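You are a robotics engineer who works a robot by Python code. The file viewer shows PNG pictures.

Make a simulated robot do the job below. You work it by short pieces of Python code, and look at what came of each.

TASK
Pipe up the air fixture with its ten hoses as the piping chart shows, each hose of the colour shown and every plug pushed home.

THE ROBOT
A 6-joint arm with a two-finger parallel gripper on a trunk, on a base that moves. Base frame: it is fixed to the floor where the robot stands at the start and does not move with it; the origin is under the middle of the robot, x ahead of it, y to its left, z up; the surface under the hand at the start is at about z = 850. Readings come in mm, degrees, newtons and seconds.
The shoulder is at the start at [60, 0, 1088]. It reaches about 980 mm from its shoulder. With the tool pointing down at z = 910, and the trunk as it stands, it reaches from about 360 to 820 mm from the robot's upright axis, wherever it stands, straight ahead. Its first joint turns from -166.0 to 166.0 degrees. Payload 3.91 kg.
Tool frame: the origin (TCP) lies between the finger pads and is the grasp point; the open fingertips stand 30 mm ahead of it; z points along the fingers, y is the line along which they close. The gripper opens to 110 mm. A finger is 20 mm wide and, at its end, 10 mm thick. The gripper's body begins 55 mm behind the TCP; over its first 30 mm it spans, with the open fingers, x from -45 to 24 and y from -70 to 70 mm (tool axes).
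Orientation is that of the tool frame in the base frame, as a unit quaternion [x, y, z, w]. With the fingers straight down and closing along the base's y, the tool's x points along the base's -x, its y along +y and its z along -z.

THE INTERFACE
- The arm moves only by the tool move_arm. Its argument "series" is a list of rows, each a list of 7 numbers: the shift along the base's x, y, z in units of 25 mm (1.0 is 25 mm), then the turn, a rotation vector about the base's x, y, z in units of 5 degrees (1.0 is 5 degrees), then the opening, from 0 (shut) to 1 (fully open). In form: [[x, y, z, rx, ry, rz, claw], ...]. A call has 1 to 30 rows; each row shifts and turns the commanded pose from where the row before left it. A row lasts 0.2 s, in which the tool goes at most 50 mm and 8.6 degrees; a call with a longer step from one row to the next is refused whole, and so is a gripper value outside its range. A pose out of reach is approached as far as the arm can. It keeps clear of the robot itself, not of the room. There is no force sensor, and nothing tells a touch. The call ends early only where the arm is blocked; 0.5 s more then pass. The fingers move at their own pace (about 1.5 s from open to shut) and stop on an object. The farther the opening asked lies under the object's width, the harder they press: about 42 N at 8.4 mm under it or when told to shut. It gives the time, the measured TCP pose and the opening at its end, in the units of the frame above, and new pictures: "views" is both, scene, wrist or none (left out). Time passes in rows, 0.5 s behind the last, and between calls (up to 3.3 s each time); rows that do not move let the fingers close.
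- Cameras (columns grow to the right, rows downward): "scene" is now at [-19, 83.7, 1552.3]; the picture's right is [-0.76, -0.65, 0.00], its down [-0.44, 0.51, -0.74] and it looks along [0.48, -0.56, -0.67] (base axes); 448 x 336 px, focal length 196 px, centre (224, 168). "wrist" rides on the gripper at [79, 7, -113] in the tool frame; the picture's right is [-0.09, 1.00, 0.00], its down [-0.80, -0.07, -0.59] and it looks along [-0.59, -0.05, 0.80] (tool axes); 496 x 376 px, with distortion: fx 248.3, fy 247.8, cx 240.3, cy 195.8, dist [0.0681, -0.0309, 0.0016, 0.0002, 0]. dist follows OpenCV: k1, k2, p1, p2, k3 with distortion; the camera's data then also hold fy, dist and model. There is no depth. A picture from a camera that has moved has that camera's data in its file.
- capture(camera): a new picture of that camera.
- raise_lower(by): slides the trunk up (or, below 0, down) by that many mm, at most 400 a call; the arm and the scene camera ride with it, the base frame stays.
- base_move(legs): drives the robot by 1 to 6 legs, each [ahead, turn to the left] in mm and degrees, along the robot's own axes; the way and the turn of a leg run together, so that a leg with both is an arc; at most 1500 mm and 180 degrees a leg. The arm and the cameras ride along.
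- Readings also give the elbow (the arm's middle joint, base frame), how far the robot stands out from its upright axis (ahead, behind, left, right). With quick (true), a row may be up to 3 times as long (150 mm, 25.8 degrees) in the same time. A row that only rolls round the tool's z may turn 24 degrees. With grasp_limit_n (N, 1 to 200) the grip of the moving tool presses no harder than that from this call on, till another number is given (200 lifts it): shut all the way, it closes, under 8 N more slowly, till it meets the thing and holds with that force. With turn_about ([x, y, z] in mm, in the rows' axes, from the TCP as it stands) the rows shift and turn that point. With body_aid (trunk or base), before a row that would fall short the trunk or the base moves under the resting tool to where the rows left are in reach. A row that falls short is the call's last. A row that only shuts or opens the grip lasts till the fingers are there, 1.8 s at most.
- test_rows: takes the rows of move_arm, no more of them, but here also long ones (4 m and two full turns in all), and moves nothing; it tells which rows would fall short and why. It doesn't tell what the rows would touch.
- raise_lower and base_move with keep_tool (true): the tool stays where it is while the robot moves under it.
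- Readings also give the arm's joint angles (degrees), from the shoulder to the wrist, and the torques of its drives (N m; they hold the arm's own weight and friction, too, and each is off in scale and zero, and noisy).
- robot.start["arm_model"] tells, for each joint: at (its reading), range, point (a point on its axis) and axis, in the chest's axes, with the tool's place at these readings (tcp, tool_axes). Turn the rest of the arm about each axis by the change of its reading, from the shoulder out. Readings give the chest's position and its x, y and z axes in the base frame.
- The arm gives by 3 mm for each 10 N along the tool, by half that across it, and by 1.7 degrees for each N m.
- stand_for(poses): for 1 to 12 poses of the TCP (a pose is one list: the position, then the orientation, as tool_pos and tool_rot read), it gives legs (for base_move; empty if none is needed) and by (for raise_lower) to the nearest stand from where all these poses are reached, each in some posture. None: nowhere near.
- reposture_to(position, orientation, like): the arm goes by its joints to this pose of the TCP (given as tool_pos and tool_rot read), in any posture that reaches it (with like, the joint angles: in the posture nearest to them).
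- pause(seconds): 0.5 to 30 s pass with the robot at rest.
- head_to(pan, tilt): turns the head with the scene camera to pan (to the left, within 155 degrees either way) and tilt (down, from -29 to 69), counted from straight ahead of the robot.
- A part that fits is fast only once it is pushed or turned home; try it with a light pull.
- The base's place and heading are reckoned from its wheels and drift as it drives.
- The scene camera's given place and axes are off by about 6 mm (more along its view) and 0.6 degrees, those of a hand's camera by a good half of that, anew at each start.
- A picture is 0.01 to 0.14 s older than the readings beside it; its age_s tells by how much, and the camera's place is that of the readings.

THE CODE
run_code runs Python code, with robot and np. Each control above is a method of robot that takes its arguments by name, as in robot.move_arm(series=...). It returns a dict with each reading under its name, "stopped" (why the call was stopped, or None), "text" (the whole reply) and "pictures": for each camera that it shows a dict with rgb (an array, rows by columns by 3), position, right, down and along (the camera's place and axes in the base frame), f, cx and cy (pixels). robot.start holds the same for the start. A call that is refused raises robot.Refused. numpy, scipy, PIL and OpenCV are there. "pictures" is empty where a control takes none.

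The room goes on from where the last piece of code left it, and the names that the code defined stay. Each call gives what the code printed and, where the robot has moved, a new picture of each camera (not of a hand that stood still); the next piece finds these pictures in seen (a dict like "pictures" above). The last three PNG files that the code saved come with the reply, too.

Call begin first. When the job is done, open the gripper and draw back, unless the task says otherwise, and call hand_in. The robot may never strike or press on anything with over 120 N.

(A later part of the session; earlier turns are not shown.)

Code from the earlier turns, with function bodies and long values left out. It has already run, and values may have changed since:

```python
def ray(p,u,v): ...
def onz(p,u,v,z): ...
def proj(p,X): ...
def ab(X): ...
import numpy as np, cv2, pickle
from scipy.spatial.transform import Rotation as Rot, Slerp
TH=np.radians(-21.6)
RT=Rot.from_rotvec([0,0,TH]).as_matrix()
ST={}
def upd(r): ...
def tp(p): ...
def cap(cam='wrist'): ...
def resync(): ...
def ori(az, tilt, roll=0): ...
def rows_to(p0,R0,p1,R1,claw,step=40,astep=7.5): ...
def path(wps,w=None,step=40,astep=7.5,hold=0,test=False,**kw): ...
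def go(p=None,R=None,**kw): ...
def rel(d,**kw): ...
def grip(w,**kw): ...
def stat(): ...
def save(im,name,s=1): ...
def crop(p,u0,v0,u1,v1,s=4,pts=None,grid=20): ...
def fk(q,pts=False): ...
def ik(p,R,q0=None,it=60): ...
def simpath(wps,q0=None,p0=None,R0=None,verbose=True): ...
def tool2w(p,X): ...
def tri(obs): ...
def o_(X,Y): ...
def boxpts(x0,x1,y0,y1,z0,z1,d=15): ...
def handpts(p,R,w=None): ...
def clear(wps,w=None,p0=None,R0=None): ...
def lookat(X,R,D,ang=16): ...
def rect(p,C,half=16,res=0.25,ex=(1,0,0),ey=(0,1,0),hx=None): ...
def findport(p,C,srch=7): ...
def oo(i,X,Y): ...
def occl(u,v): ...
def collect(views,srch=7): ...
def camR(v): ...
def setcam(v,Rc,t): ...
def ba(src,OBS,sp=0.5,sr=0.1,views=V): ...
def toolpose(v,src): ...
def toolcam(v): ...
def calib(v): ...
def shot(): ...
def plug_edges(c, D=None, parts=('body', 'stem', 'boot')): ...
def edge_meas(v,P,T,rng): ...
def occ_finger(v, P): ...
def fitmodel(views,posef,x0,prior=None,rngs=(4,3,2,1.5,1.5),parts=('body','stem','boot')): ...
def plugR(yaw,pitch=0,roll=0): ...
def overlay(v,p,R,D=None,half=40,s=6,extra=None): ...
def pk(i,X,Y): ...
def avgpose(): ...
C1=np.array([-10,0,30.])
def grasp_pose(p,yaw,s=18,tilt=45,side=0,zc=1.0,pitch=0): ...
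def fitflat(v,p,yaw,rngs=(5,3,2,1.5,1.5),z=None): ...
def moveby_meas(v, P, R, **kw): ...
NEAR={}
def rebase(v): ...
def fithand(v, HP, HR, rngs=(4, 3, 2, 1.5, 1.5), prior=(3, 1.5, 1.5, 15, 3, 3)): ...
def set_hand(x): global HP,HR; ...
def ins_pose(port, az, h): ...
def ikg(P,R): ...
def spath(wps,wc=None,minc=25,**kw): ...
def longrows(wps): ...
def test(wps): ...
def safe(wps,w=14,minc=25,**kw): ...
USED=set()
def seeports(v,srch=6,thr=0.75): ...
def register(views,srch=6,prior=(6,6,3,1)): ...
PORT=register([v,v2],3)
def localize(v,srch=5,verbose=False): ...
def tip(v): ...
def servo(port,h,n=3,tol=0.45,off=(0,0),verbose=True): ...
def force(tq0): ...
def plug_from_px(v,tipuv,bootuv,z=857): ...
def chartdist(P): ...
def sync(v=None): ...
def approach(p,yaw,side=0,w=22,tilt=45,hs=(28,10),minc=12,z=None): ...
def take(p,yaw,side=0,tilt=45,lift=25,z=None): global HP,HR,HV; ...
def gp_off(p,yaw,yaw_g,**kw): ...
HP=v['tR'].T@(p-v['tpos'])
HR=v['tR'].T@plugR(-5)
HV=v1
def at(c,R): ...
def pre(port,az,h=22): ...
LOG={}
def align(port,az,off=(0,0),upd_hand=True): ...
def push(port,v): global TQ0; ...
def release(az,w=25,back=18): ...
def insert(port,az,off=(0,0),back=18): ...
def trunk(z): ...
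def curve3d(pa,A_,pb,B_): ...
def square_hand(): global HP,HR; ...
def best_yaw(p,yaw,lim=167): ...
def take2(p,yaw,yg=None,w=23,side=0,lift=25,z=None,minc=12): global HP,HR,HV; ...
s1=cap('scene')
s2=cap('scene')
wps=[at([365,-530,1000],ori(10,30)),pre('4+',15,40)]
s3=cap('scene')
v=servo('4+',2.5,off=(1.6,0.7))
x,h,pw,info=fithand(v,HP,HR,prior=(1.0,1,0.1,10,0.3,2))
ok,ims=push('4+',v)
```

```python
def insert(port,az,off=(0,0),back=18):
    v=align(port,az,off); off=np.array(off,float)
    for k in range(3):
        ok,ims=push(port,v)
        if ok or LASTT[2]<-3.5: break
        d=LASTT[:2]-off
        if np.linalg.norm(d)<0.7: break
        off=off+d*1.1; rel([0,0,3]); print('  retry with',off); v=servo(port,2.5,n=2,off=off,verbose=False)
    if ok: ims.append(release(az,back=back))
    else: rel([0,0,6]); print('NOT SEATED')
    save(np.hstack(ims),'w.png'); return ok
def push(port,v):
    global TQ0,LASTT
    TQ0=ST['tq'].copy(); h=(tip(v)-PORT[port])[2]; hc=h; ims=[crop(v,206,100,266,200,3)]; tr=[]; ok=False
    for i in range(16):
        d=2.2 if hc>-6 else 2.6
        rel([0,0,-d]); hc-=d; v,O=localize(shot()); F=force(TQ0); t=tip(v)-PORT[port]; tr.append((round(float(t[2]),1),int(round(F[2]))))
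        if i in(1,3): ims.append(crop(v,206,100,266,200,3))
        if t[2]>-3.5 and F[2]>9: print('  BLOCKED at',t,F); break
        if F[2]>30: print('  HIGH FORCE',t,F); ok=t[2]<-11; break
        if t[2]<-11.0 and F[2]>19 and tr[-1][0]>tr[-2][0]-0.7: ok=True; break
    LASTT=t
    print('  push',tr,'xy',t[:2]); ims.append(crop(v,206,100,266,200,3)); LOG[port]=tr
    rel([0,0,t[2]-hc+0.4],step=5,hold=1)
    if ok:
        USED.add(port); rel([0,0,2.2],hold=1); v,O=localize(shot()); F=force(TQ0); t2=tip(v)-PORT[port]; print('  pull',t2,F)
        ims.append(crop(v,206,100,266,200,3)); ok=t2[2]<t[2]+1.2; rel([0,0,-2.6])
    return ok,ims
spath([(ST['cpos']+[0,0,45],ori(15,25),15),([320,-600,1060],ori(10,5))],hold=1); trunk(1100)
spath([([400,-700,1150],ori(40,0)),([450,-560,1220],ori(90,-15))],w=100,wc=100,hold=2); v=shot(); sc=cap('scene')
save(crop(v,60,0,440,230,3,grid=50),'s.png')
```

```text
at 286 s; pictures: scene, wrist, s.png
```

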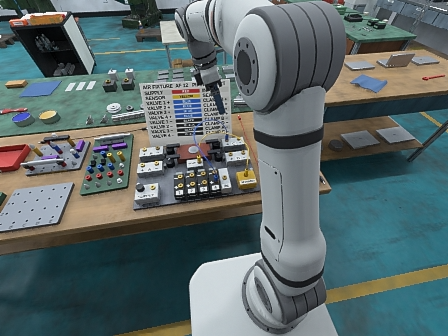

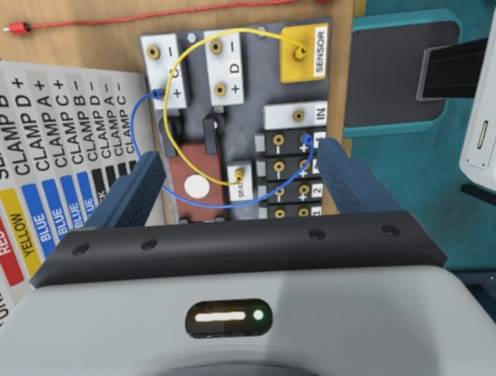

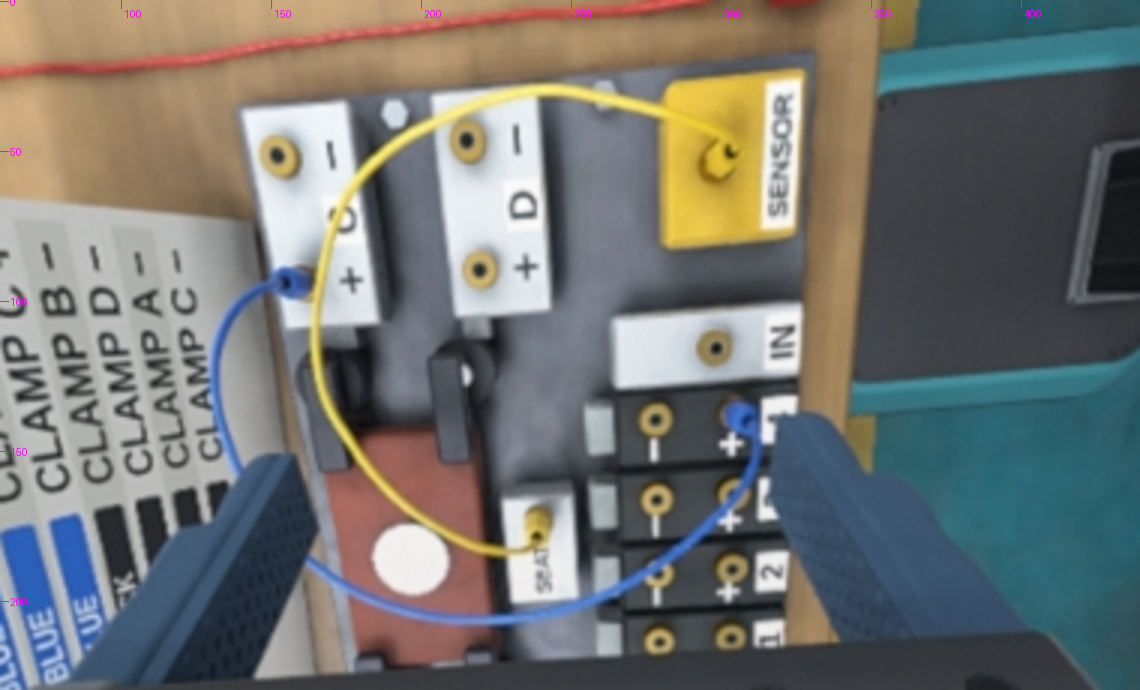

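```python
p,yaw=NEAR['k1']; p=p-[1.5,0.5,0]; P_,R_=grasp_pose(p,yaw)
spath([([430,-800,1170],ori(50,-10)),([360,-920,1050],ori(0,-30))],w=24,wc=100,hold=1); trunk(900)
spath([(P_+[0,0,60],R_)]); sync()
take2(p,yaw,w=24)
```

```text
h 28 d [ 2.  -0.1  0. ] -0.2 46 0.4
  h 10 d [ 1.9 -0.4  0. ] 1.3 55 0.29
  corner 0.4 dtq [ 0.1 -0.6 -0.  -0.   0.  -0.  -0. ] HP [ 6.   0.  36.6] 55 0.27
  w 14.2 inhand [-2.1 -0.1  0.  -1.  -0.2 -0.6] 47 0.14
  w 14.2 lifted [ 0.  -0.4 -0.1 -1.9 -0.2 -1.3] 47 0.27 HP [ 4.5  0.1 35.1]
at 300 s; pictures: scene, wrist, w.png
```

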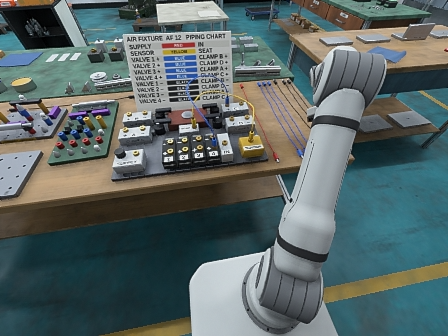

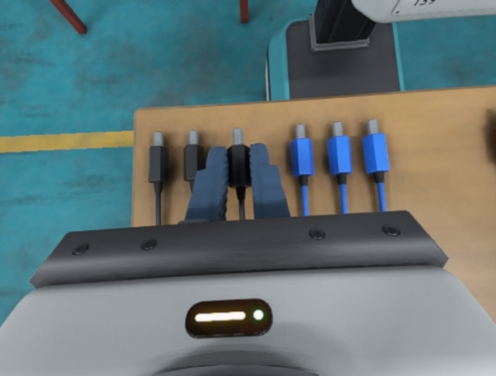

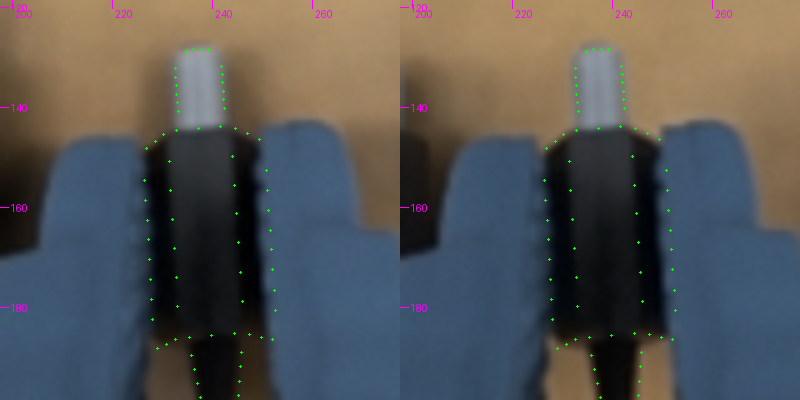

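```python
rel([0,0,-24.6],step=8,hold=1); v=sync(); p=v['tpos']+v['tR']@HP; p[2]=857; grip(24); rel([0,0,15],hold=1); v=sync()
p,yaw,info=fitflat(v,p,180,(3,2,1.5,1.5)); print(p,yaw,info)
take2(p,yaw,w=24)
```

```text
[ 307.  -932.3  857. ] 180.9793576889037 {'n': 67, 'med': 0.24, 'sd': array([0.1, 0.1, 0.2])}
  h 28 d [-0.3  0.3  0. ] -0.1 67 0.25
  h 10 d [0.5 0.4 0. ] 0.2 68 0.15
  corner 0.3 dtq [ 0.4 -0.3  0.1  0.  -0.   0.1 -0. ] HP [ 7.9  0.  38.4] 68 0.22
  w 14.4 inhand [-0.6  0.1 -0.1  0.3  0.2  0. ] 47 0.15
  w 14.4 lifted [ 0.  -0.5 -0.2 -2.   0.2 -1. ] 48 0.24 HP [ 7.5 -0.1 38. ]
at 307 s; pictures: scene, wrist, w.png
```

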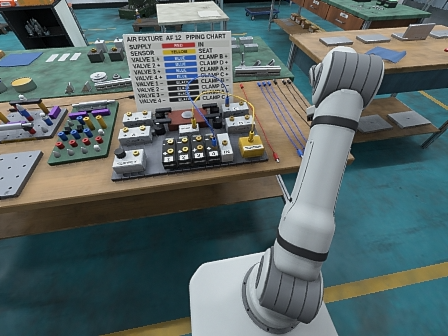

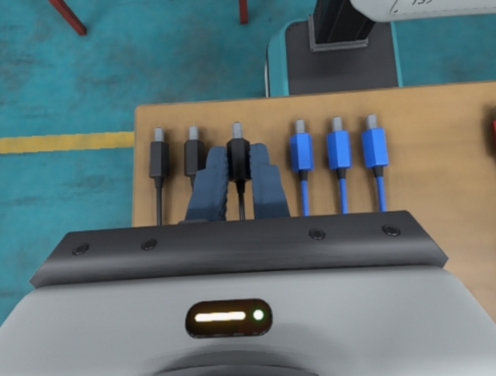

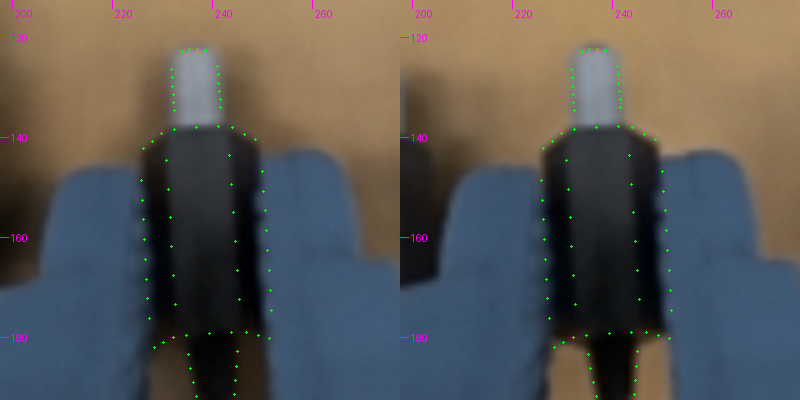

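```python
spath([at([330,-930,980],ori(0,-25)),at([340,-925,1070],ori(0,0)),at([470,-790,1050],ori(0,25))],step=25,astep=6,hold=1); s1=cap('scene')
trunk(865)
spath([at([560,-690,1030],ori(0,40)),pre('C-',0,60)],step=20,astep=6,hold=2); v=sync(); s2=cap('scene')
save(np.hstack([crop(s1,200,40,330,160,5),crop(s2,200,30,330,150,5)]),'s.png')
```

```text
at 315 s; pictures: scene, wrist, s.png
```

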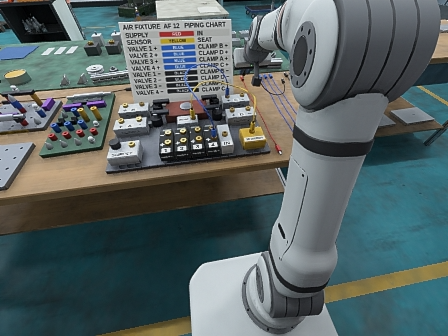

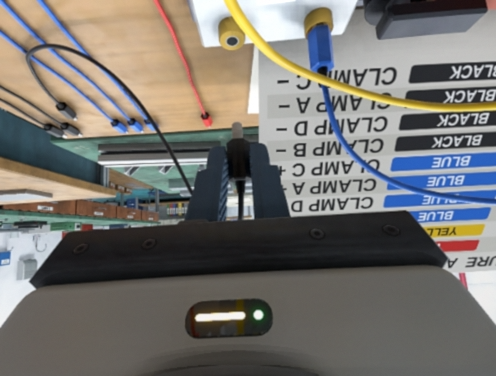

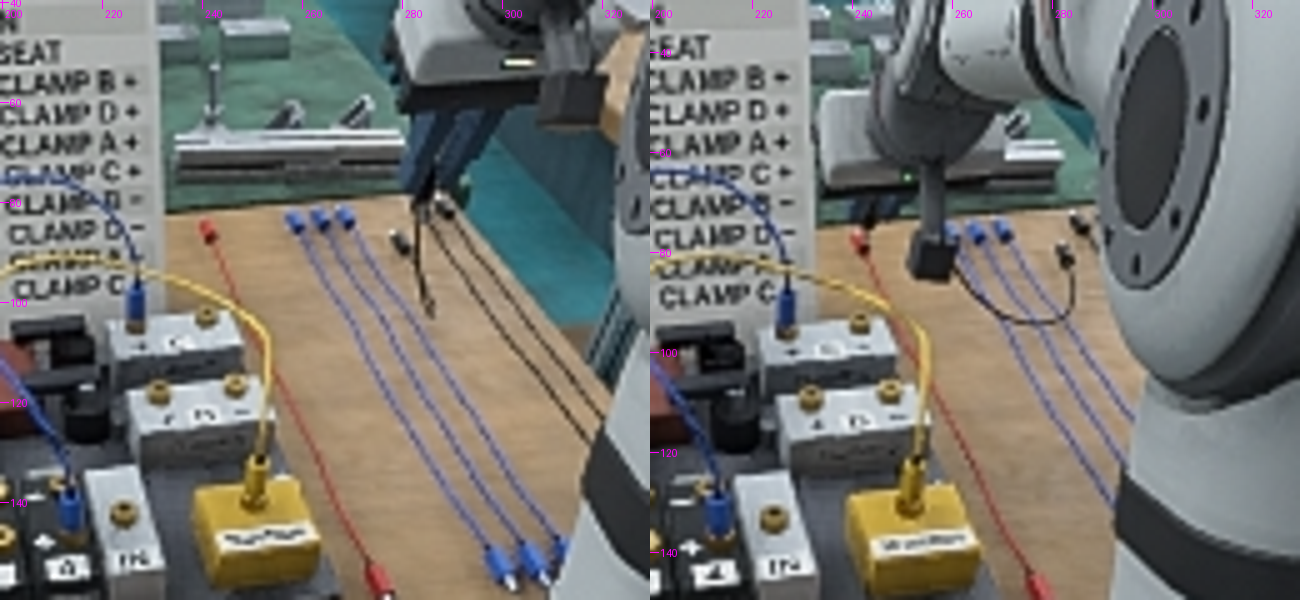

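```python
ok=insert('C-',0,back=14); print(ok)
if ok:
    spath([(ST['cpos']+[-25,0,50],None,15),(ST['cpos']+[-70,-30,110],ori(0,30))],hold=1)
    trunk(1000); spath([([450,-820,1130],ori(0,0))],hold=1); sc=cap('scene')
    spath([([480,-900,1110],ori(-90,-10)),([560,-920,1060],ori(-165,-35)),([690,-940,960],ori(-180,-45))],w=26,hold=2); v=sync(); stat(); save(crop(v,140,40,340,220,5),'s.png')
```

```text
hand [ 0.1 -0.2  0.  -1.1 -0.3 -0.4] 41 0.39
  aligned [ 0.  -0.1  3.2] []
  push [(0.8, 1), (-1.0, 1), (-1.9, 3), (-3.9, 5), (-5.8, 5), (-7.2, 8), (-7.6, 10), (-8.4, 13), (-12.4, 11), (-12.2, 15), (-12.8, 20)] xy [-0.9 -0.1]
  pull [ -0.4  -0.7 -12.3] [-0.4 -0.1 -3.2]
True
pos [ 690.6 -941.3  962.4] err [ 0.2 -0.4 -0.3] [-0.1  0.  -0.2] w 25.4 q [ 27.5  52.    0.   60.1  38.   32.5 126. ] t 342.7
at 343 s; pictures: scene, wrist, w.png, s.png
```

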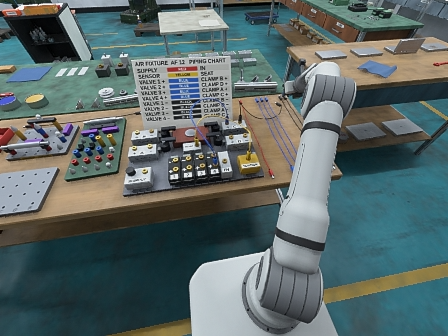

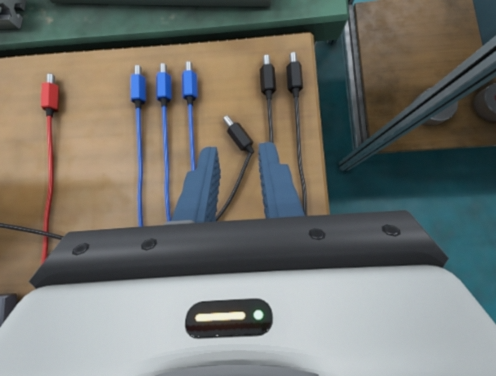

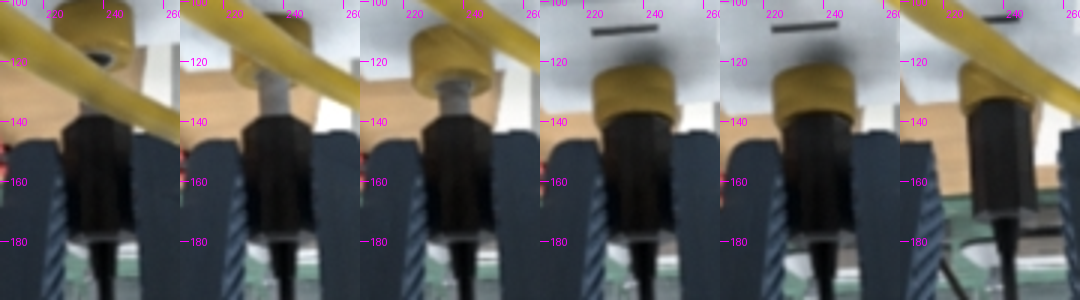

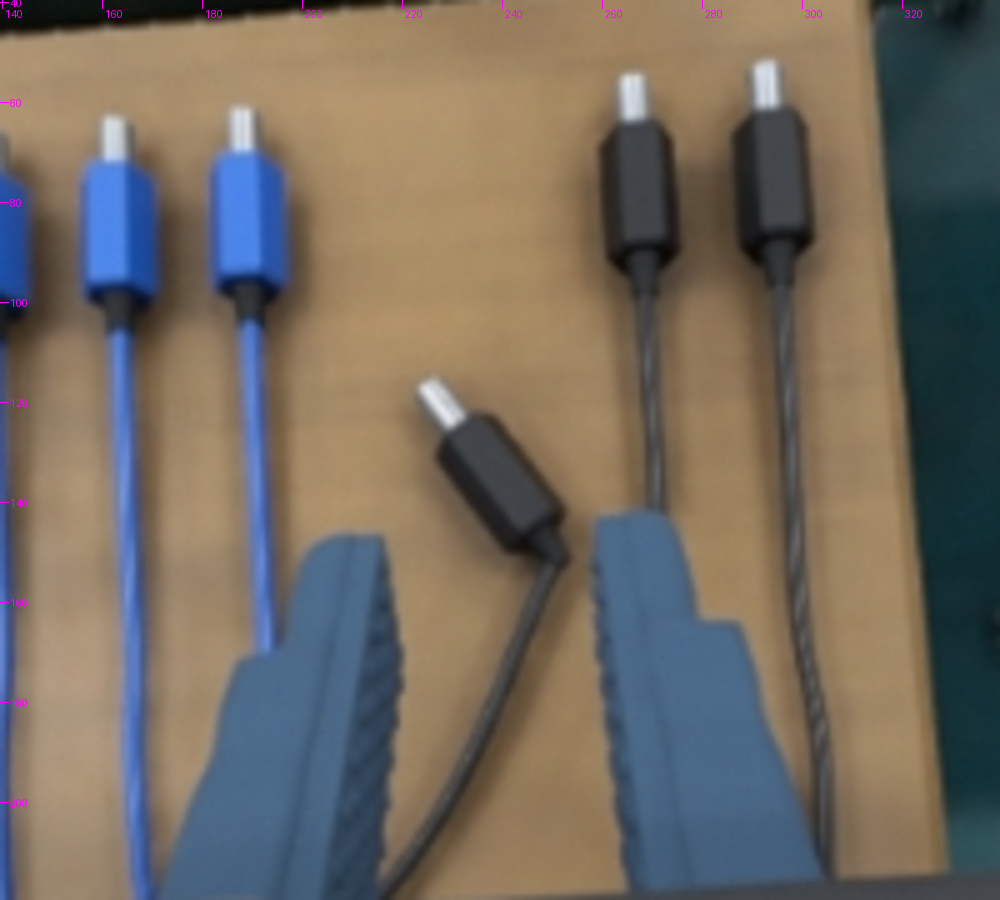

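```python
p,yaw,L=plug_from_px(v,(225,116),(251.5,151)); p,yaw,info=fitflat(v,p,yaw,(3,2,1.5,1.5)); print(p,yaw,L,info)
for yg in(yaw,28,24,20,16):
    P_,R_=gp_off(p,yaw,yg); wps=[(P_+[0,0,28],R_),(P_,R_)]; q,m,e,j=simpath(wps,verbose=False); print(round(yg),q,round(m),round(e,1),test(wps)[:60])
```

```text
[ 770.5 -932.2  857. ] 32.54707928091453 46.723040290013465 {'n': 57, 'med': 0.37, 'sd': array([0.2, 0.2, 0.5])}
33 [ 30.4  76.1   0.   24.8  43.   62.3 103. ] 23 31.6 would fall short: row 1, 2 (row 1: the arm is stretched; sho
28 [ 30.   83.5   0.    9.3  39.9  65.4 112.5] 7 26.2 would fall short: row 1, 2 (row 1: the arm is stretched; sho
24 [ 29.5  75.7   0.   25.5  42.   56.1 109.9] 24 12.0 would fall short: row 1, 2 (row 1: the arm is stretched; sho
20 [ 29.   81.3   0.   13.7  38.8  58.4 118. ] 9 5.1 every row is in reach
16 [ 28.4  75.3   0.   26.2  39.9  50.6 117.2] 22 0.1 every row is in reach
at 343 s; pictures: scene, wrist
```

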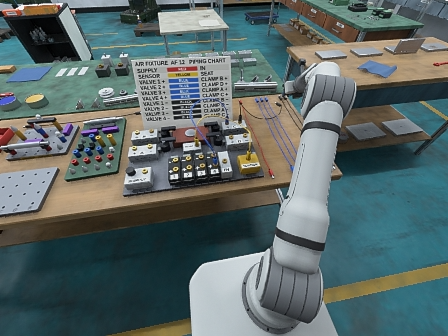

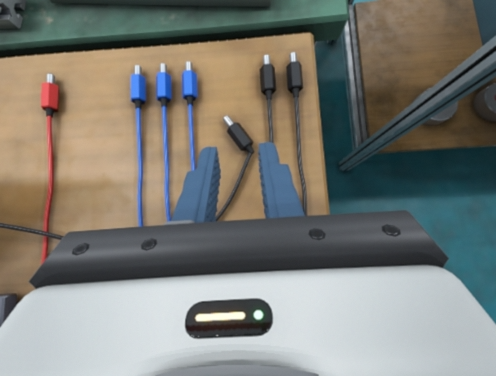

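```python
def take2(p,yaw,yg=None,w=23,side=0,lift=25,z=None,minc=12,hs=(28,10)):
    global HP,HR,HV
    if yg is None: yg=yaw
    dy=yg-yaw
    for h in hs:
        P_,R_=gp_off(p,yaw,yaw+dy,side=side); spath([(P_+[0,0,h],R_)],step=12,w=w,wc=w,hold=2,minc=minc); v=sync()
        p2,yaw2,info=fitflat(v,p,yaw,(4,3,2,1.5,1.5),z=z); print('  h',h,'d',p2-p,round(yaw2-yaw,1),info['n'],info['med'])
        if info['n']<20 or info['med']>0.5 or np.linalg.norm(p2-p)>4.5: save(overlay(v,p2,plugR(yaw2)),'w.png'); raise RuntimeError('bad fit')
        if dy: dy=yg-yaw2
        p,yaw=p2,yaw2
    P_,R_=gp_off(p,yaw,yaw+dy,side=side); go(P_+[0,0,2],R_,step=5,hold=1); tq0=ST['tq'].copy(); tr=[]; touched=False
    for i in range(6):
        rel([0,0,-1.1]); v=shot(); cz=(v['tpos']+v['tR']@C1)[2]-(p[2]-7); F=force(tq0); tr.append((round(float(cz),1),round(float(F[2]),1)))
        if F[2]>3.2: touched=True; break
    p3,yaw3,info=fitflat(v,p,yaw,(3,2,1.5,1.5),z=z); yt=np.degrees(np.arctan2(-v['tR'][0,1],v['tR'][1,1]))+180
    c=p3-plugR(yaw3)[:,0]*16+plugR(yt)[:,0]*16
    grip(0); upd(robot.pause(seconds=0.5)); v1=shot(); cz1=(v1['tpos']+v1['tR']@C1)[2]-(p[2]-7); F=force(tq0)
    hc=0.2 if (F[2]>1.8 and cz1<1.6) else max(0.2,cz1*0.7)
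    HP=v['tR'].T@(c-v['tpos']+[0,0,cz-hc]); HP[1]=0; HR=v['tR'].T@plugR(yt)
    print('  touch',tr,'closed',round(cz1,1),round(F[2],1),'HP',HP,info['n'],info['med'])
    x,h,pw,info=fithand(v1,HP,HR,prior=(1.5,1,0.3,15,0.5,2)); print('  w',ST['w'],'inhand',x,info['n'],info['med'])
    set_hand(x); square_hand(); rel([0,0,lift],step=10,hold=1); v2=shot(); HV=v2
    x,h,pw,info=fithand(v2,HP,HR,prior=(1.5,1,0.3,15,0.5,2)); print('  w',ST['w'],'lifted',x,info['n'],info['med'],'HP',HP)
    save(np.hstack([overlay(a,a['tpos']+a['tR']@HP,a['tR']@HR,s=5) for a in(v1,v2)]),'w.png')
def putdown(c,yaw,w=24):
    R=plugR(yaw)@HR.T; spath([at(np.r_[c[:2],872],R),at(np.r_[c[:2],858.0],R)+(6,)],step=15,hold=1,minc=10); grip(w); v=sync(); rel([0,0,15],step=10,hold=1); v=sync()
    p,yaw,info=fitflat(v,np.r_[c[:2],857],yaw,(5,4,3,2,1.5,1.5)); print('  put',p,round(yaw,1),info['n'],info['med']); return p,yaw
take2(p,yaw,15,w=27,lift=12)
p,yaw=putdown([725,-925],3)
take2(p,yaw,w=23)
```

```text
h 28 d [-1.2  0.3  0. ] 1.2 57 0.21
  h 10 d [-0.3  0.1  0. ] 0.1 57 0.19
  touch [(1.9, 0.4), (0.1, -0.2), (0.3, 0.0), (0.6, 2.3), (0.2, 4.0)] closed 0.4 4.2 HP [ 8.3  0.  38.6] 58 0.23
  w 14.2 inhand [ 2.2 -0.9  0.  -1.6  0.1 -2. ] 36 0.13
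  w 14.2 lifted [ 0.1  0.  -0.1  4.   0.1 -1.4] 47 0.22 HP [ 9.9  0.3 40.1]
  put [ 723.5 -927.   857. ] 3.4 60 0.22
  h 28 d [-0.1  0.4  0. ] 0.0 57 0.22
  h 10 d [-0.   0.3  0. ] -0.2 60 0.23
  touch [(2.2, 0.7), (1.7, 0.5), (-0.2, 1.1), (-0.0, 2.9), (-0.1, 4.8)] closed -0.2 4.5 HP [ 7.8  0.  38.2] 55 0.17
  w 14.5 inhand [ 0.4 -0.3 -0.1 -2.6  0.3 -0.4] 43 0.14
  w 14.5 lifted [-0.2  0.1 -0.1  1.3 -0.  -0.5] 48 0.27 HP [ 8.1  0.3 38.5]
at 361 s; pictures: scene, wrist, w.png
```

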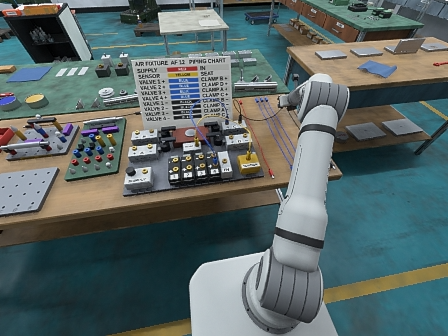

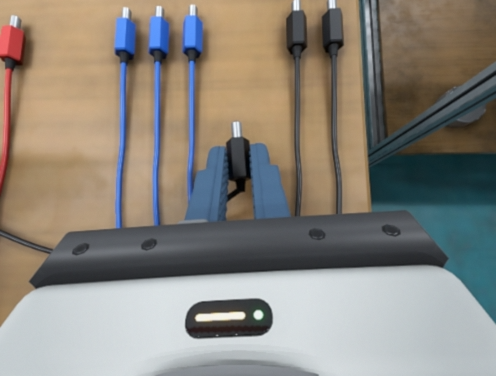

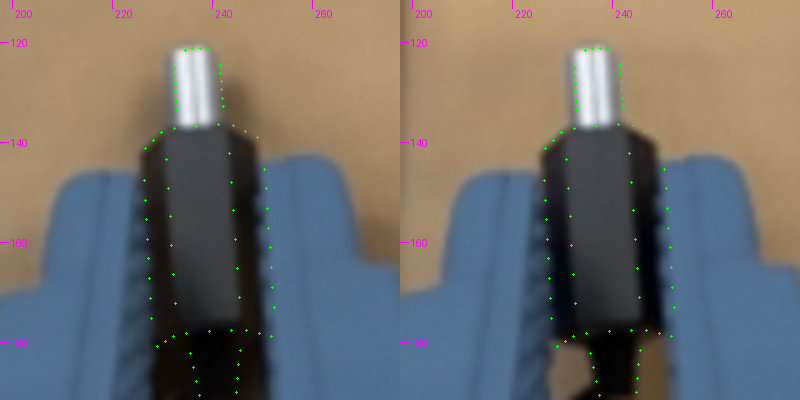

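```python
def square_hand():
    global HP,HR
    xa=HR[:,0].copy(); xa[1]=0; xa/=np.linalg.norm(xa); rv=np.cross(HR[:,0],xa); HR=Rot.from_rotvec(rv).as_matrix()@HR; HP=np.array([HP[0],-0.1,HP[2]])
def align(port,az,off=(0,0),upd_hand=True):
    v=shot()
    x,h,pw,info=fithand(v,HP,HR,prior=(1.0,0.5,0.1,10,0.3,1)); print('  hand',x,info['n'],info['med'])
    if info['n']>20 and info['med']<0.45 and abs(x[0])<1.5: set_hand([x[0]*.7,0,0,0,0,0])
    rebase(v); P_,R_=ins_pose(PORT[port],az,18); spath([(P_,R_,10)],hold=1,minc=8)
    v=servo(port,16,n=1,off=off,verbose=False)
    v=servo(port,7,n=2,off=off,verbose=False); v=servo(port,2.5,n=2,off=off,verbose=False)
    v2,O=localize(shot()); print('  aligned',tip(v)-PORT[port],[o[0] for o in O])
    return v
square_hand()
spath([at([670,-880,980],ori(-170,-35))],step=25); trunk(1040)
spath([at([590,-790,1110],ori(-130,-25)),at([520,-680,1190],ori(-70,-10)),at([440,-580,1170],ori(0,10))],step=25,astep=6,hold=2); s1=cap('scene')
wps=[at([410,-560,1080],ori(45,25)),pre('4-',55,70)]; simpath(wps)
spath(wps,step=20,astep=6,hold=2); v=sync(); s3=cap('scene')
save(np.hstack([crop(s1,160,60,290,190,5),crop(s3,160,60,290,190,5)]),'s.png')
```

```text
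wp [ 403.6 -566.2 1118.3] q [  1.1   3.9   0.  112.6  24.2  48.1 -60. ] margin 34 err 0.0 jump 9
  wp [ 380.7 -547.7 1028.3] q [   7.2    9.1    0.   130.1   71.2   41.5 -119. ] margin 17 err 0.1 jump 16
at 374 s; pictures: scene, wrist, s.png
```

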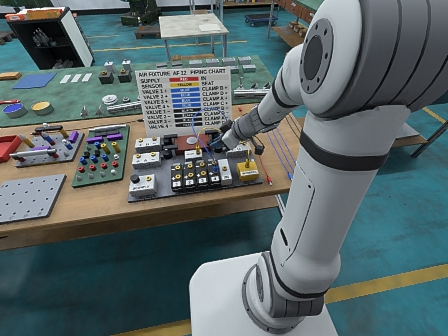

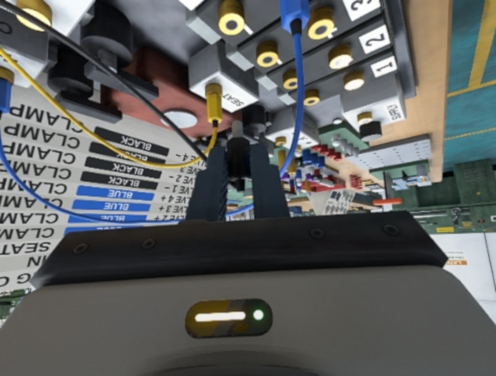

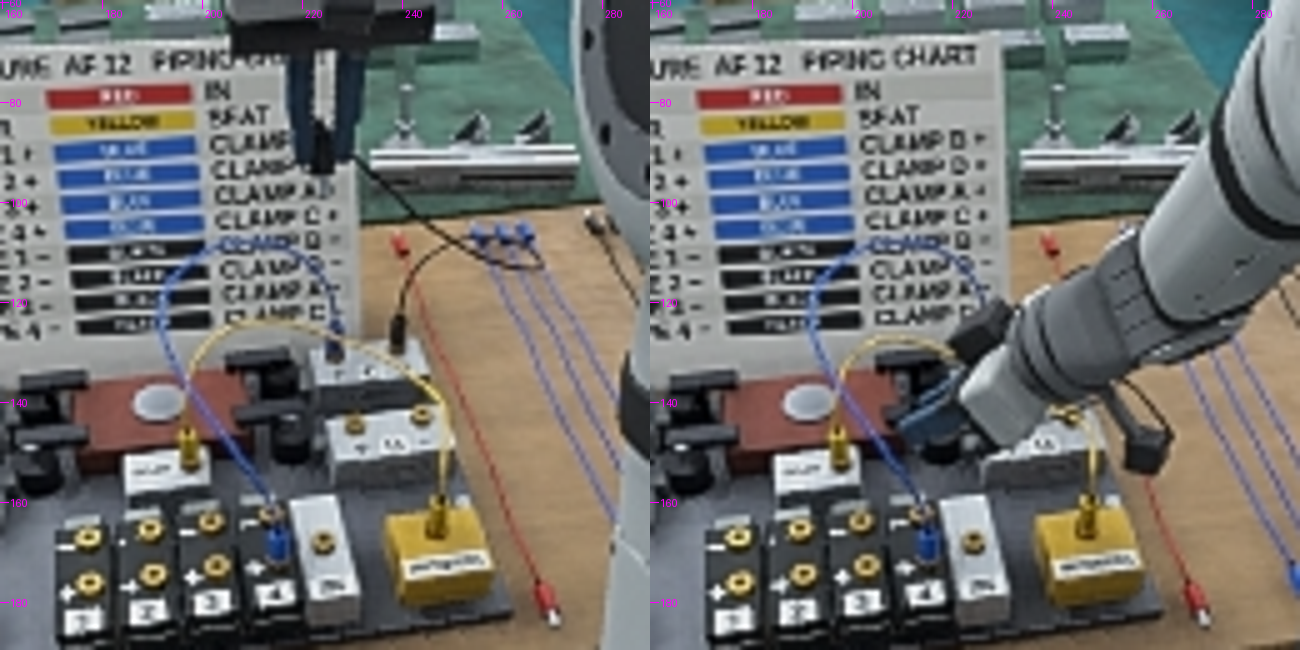

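```python
def bright(im,g=0.6): return (255*(im/255.)**g).astype(np.uint8)
save(bright(crop(v,100,40,340,230,5)),'w.png')
```

```text
at 374 s; pictures: w.png
```

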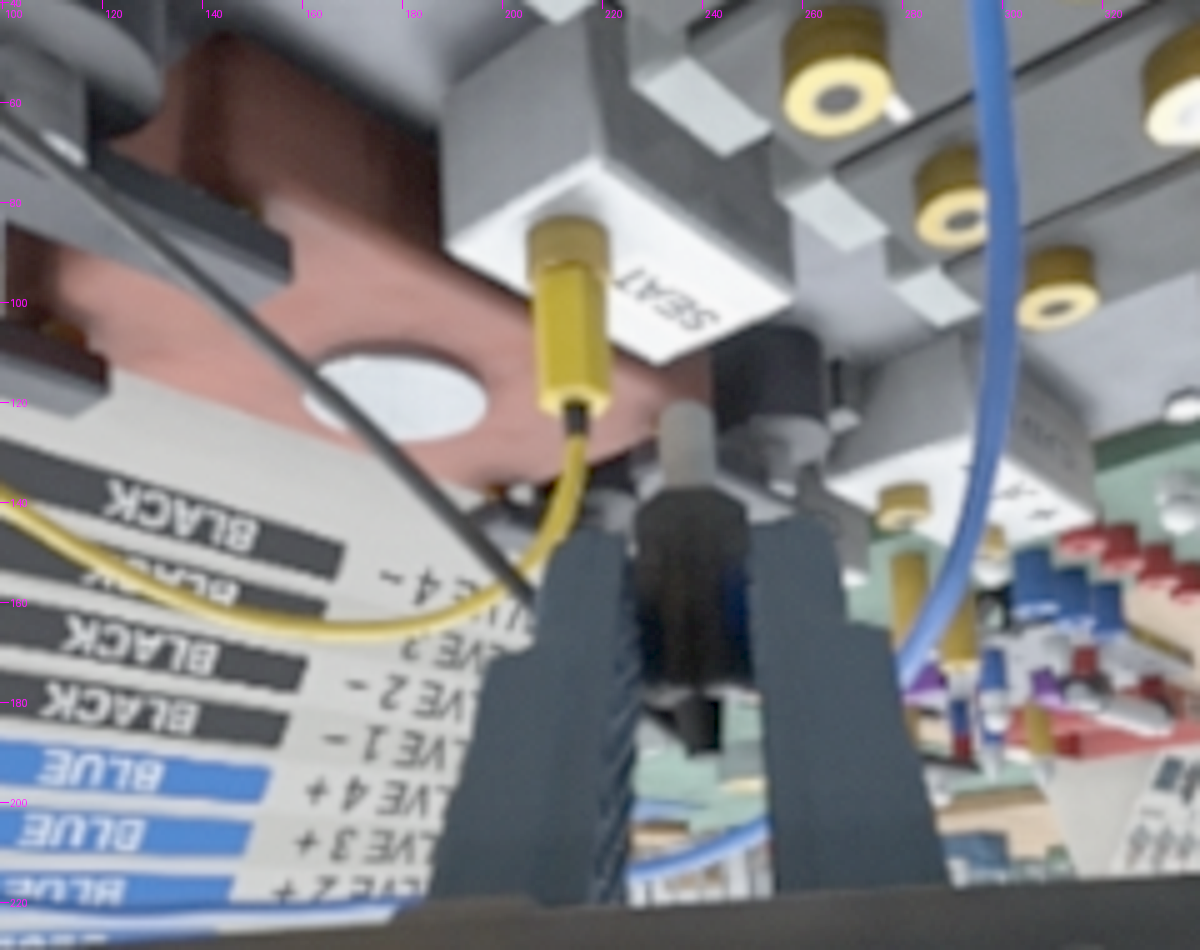

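```python
v=align('4-',55); save(bright(crop(v,120,40,360,230,4,proj(v,PORT['4-'])),.75),'w.png')
```

```text
hand [-0.5 -0.1 -0.   3.5  0.1 -0.8] 36 0.41
  aligned [-0.6  0.4  2.1] ['2+', '3+', 'IN', 'D+']
at 378 s; pictures: scene, wrist, w.png
```

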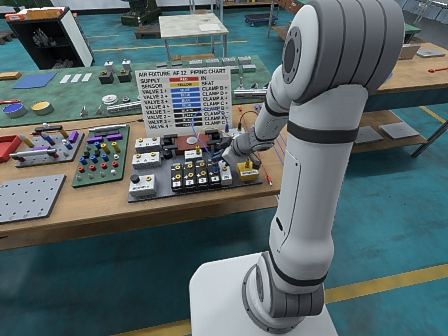

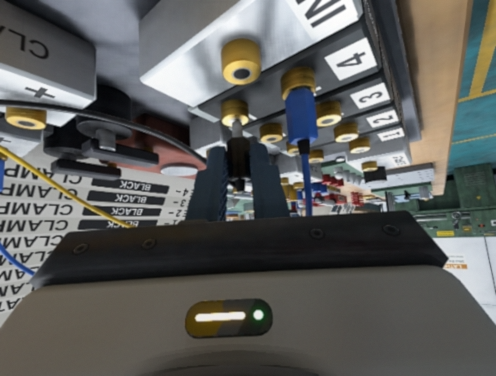

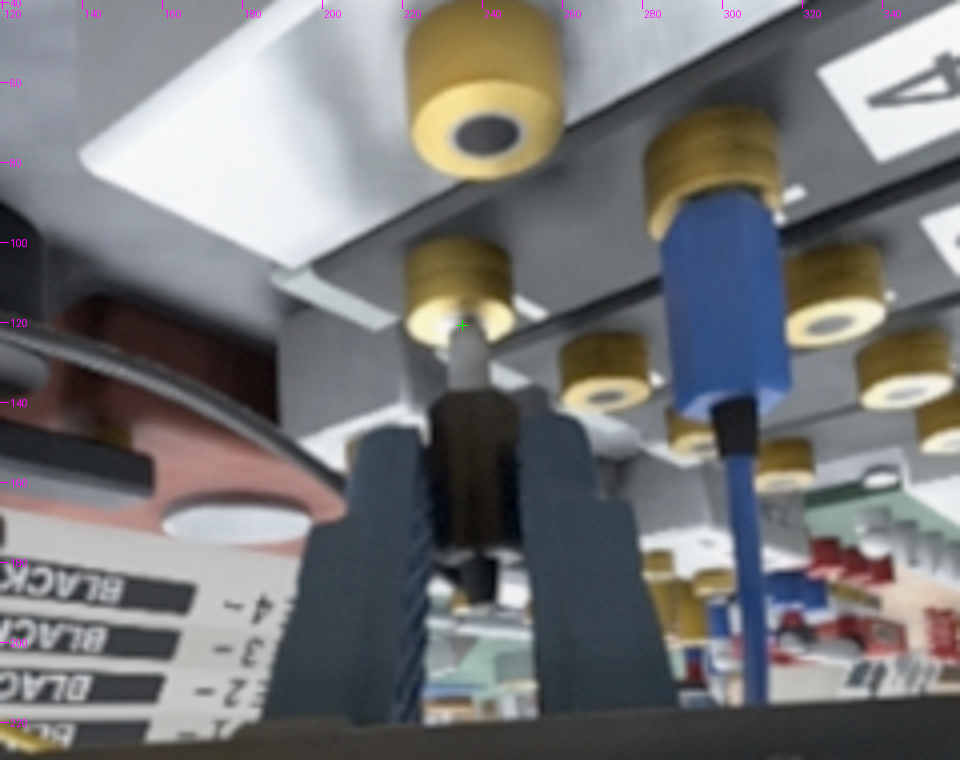

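```python
def finish(port,az,v,off=(0,0),back=18):
    off=np.array(off,float)
    for k in range(3):
        ok,ims=push(port,v)
        if ok or LASTT[2]<-3.5: break
        d=LASTT[:2]-off
        if np.linalg.norm(d)<0.7: break
        off=off+d*1.1; rel([0,0,3]); print('  retry with',off); v=servo(port,2.5,n=2,off=off,verbose=False)
    if ok: ims.append(release(az,back=back))
    else: rel([0,0,6]); print('NOT SEATED')
    save(bright(np.hstack(ims),.75),'w.png'); return ok
v=servo('4-',2.5,n=3,verbose=False); print(tip(v)-PORT['4-'])
ok=finish('4-',55,v,back=14); print(ok)
def topview(c=(450,-560),name='s.png'):
    if ST['chest'][2]<1080: trunk(1100)
    spath([(np.r_[ST['cpos'][:2],max(1170,ST['cpos'][2])],None),([c[0],c[1],1220],ori(90,-15))],w=100,wc=100,hold=2); v=sync()
    save(bright(crop(v,60,0,440,230,3,grid=50),.8),name); return v
if ok:
    spath([(ST['cpos']+[-10,-15,50],None,15),(ST['cpos']+[-10,-40,120],ori(55,25))],hold=1); vt=topview((450,-600))
```

```text
[0.4 0.2 2.8]
  push [(0.6, 1), (-1.1, 1), (-2.3, 3), (-4.7, 4), (-5.8, 4), (-7.1, 9), (-10.1, 11), (-12.0, 12), (-12.0, 18), (-12.1, 25)] xy [1.  0.3]
  pull [  0.8   0.2 -12. ] [ 0.  -1.8 -8. ]
True
at 393 s; pictures: scene, wrist, w.png, s.png
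```

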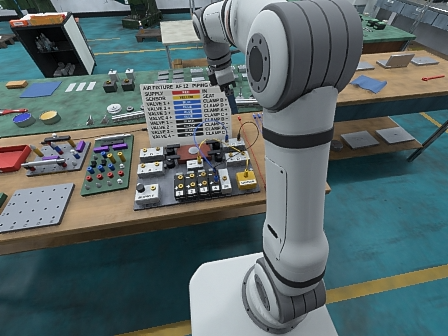

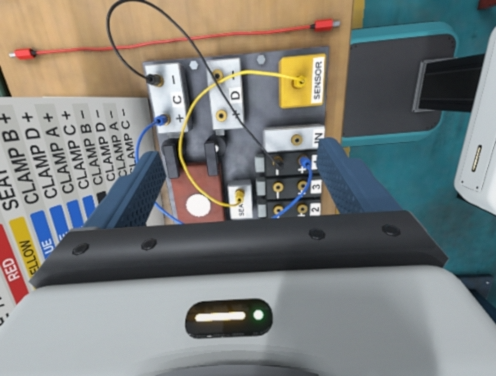

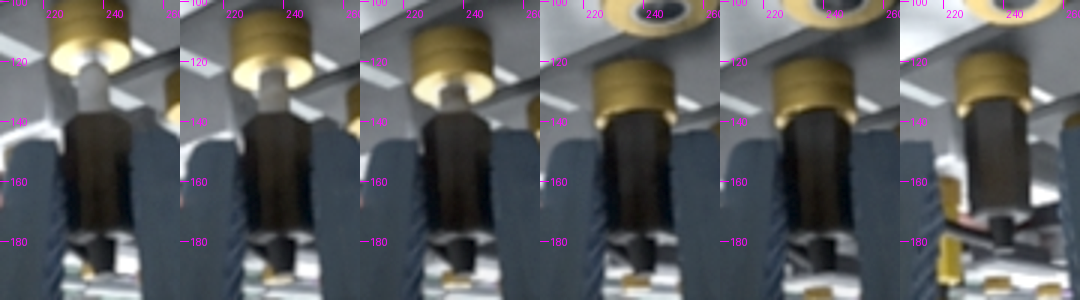

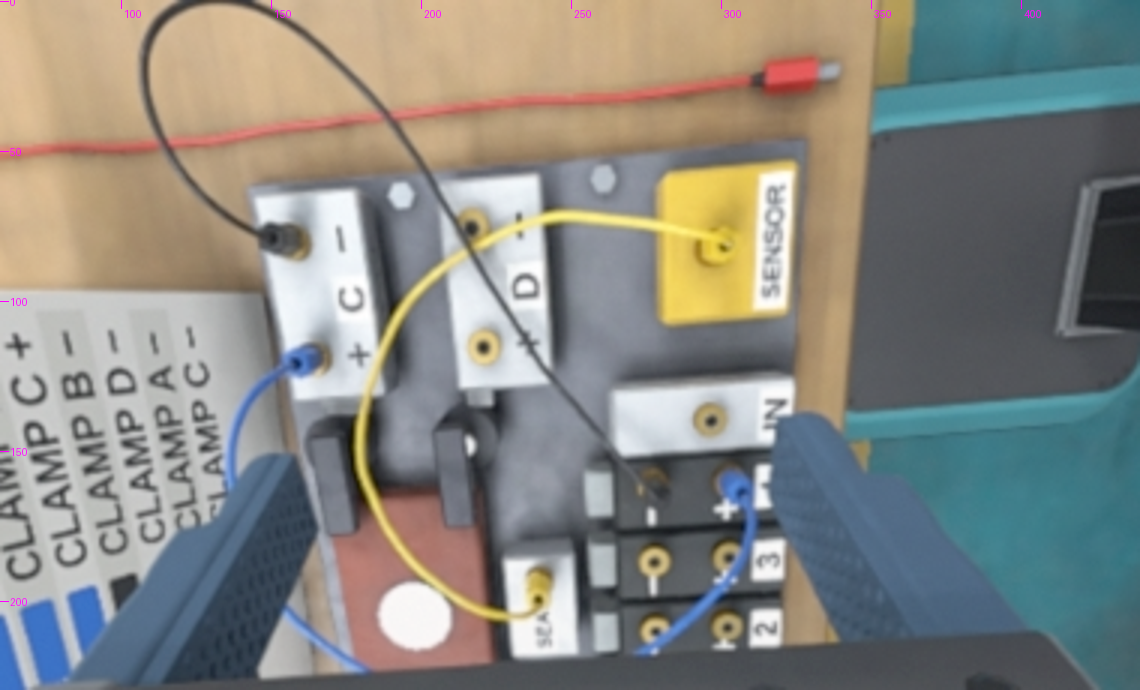

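```python
def basepose():
    x,y,h=ST['r']['robot x, y, heading']; q=RT.T@np.array([x,y,0]); return q[:2],h-np.degrees(TH)
def drive(legs,**kw):
    r=upd(robot.base_move(legs=legs,**kw)); resync(); print('drive',r['stopped'],basepose()); return r
spath([([330,-620,1250],ori(0,0))],w=24,wc=100)
print(basepose())
drive([[0,90],[460,0],[0,-90]])
r=upd(robot.head_to(pan=-15,tilt=45)); sc=tp(r['pictures']['scene'])
```

```text
(array([-134. , -619.7]), np.float64(-0.09999999999999787))
drive None (array([-112.2, -150.8]), np.float64(-0.29999999999999716))
at 408 s; pictures: scene, wrist
```

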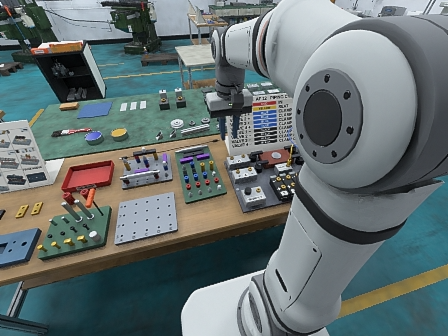

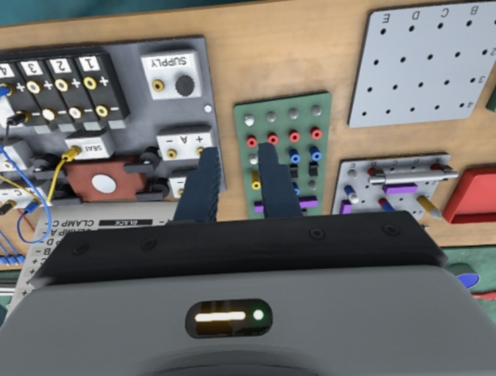

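```python
drive([[100,0]],keep_tool=True); trunk(1150)
spath([([400,-300,1120],ori(0,-5))],w=100,wc=100,hold=2); v1=sync()
print([(o[0],(o[1]-PORT[o[0]])[:2],round(o[3],2)) for o in seeports(v1,18)])
spath([([520,-120,1150],ori(0,0)),([700,-60,1100],ori(0,15))],hold=2); v2=sync(); stat()
save(np.vstack([crop(v,0,0,496,230,3,grid=50) for v in(v1,v2)]),'w.png')
```

```text
drive None (array([ -15.8, -145.4]), np.float64(-0.1999999999999993))
[('A+', array([ -1.5, -13.4]), 0.97), ('A-', array([ -1.5, -13.1]), 0.97), ('2-', array([ -1.6, -12.5]), 0.99), ('3-', array([ -1.6, -12.6]), 0.95), ('1-', array([ -1.6, -12.6]), 0.98), ('1+', array([ -1.5, -12.5]), 0.98), ('2+', array([ -1.6, -12.3]), 0.99), ('3+', array([ -1.7, -12.4]), 0.99), ('SUPPLY', array([ -1. , -12.8]), 0.99), ('D+', array([ -1.9, -12.8]), 0.97)]
pos [ 697.1  -63.  1100.3] err [-0.3 -0.4  0.4] [ 0.   0.1 -0. ] w 100.1 q [-8.1 36.1  0.  83.9 -2.8 45.4  9.5] t 417.5
at 418 s; pictures: scene, wrist, w.png
```

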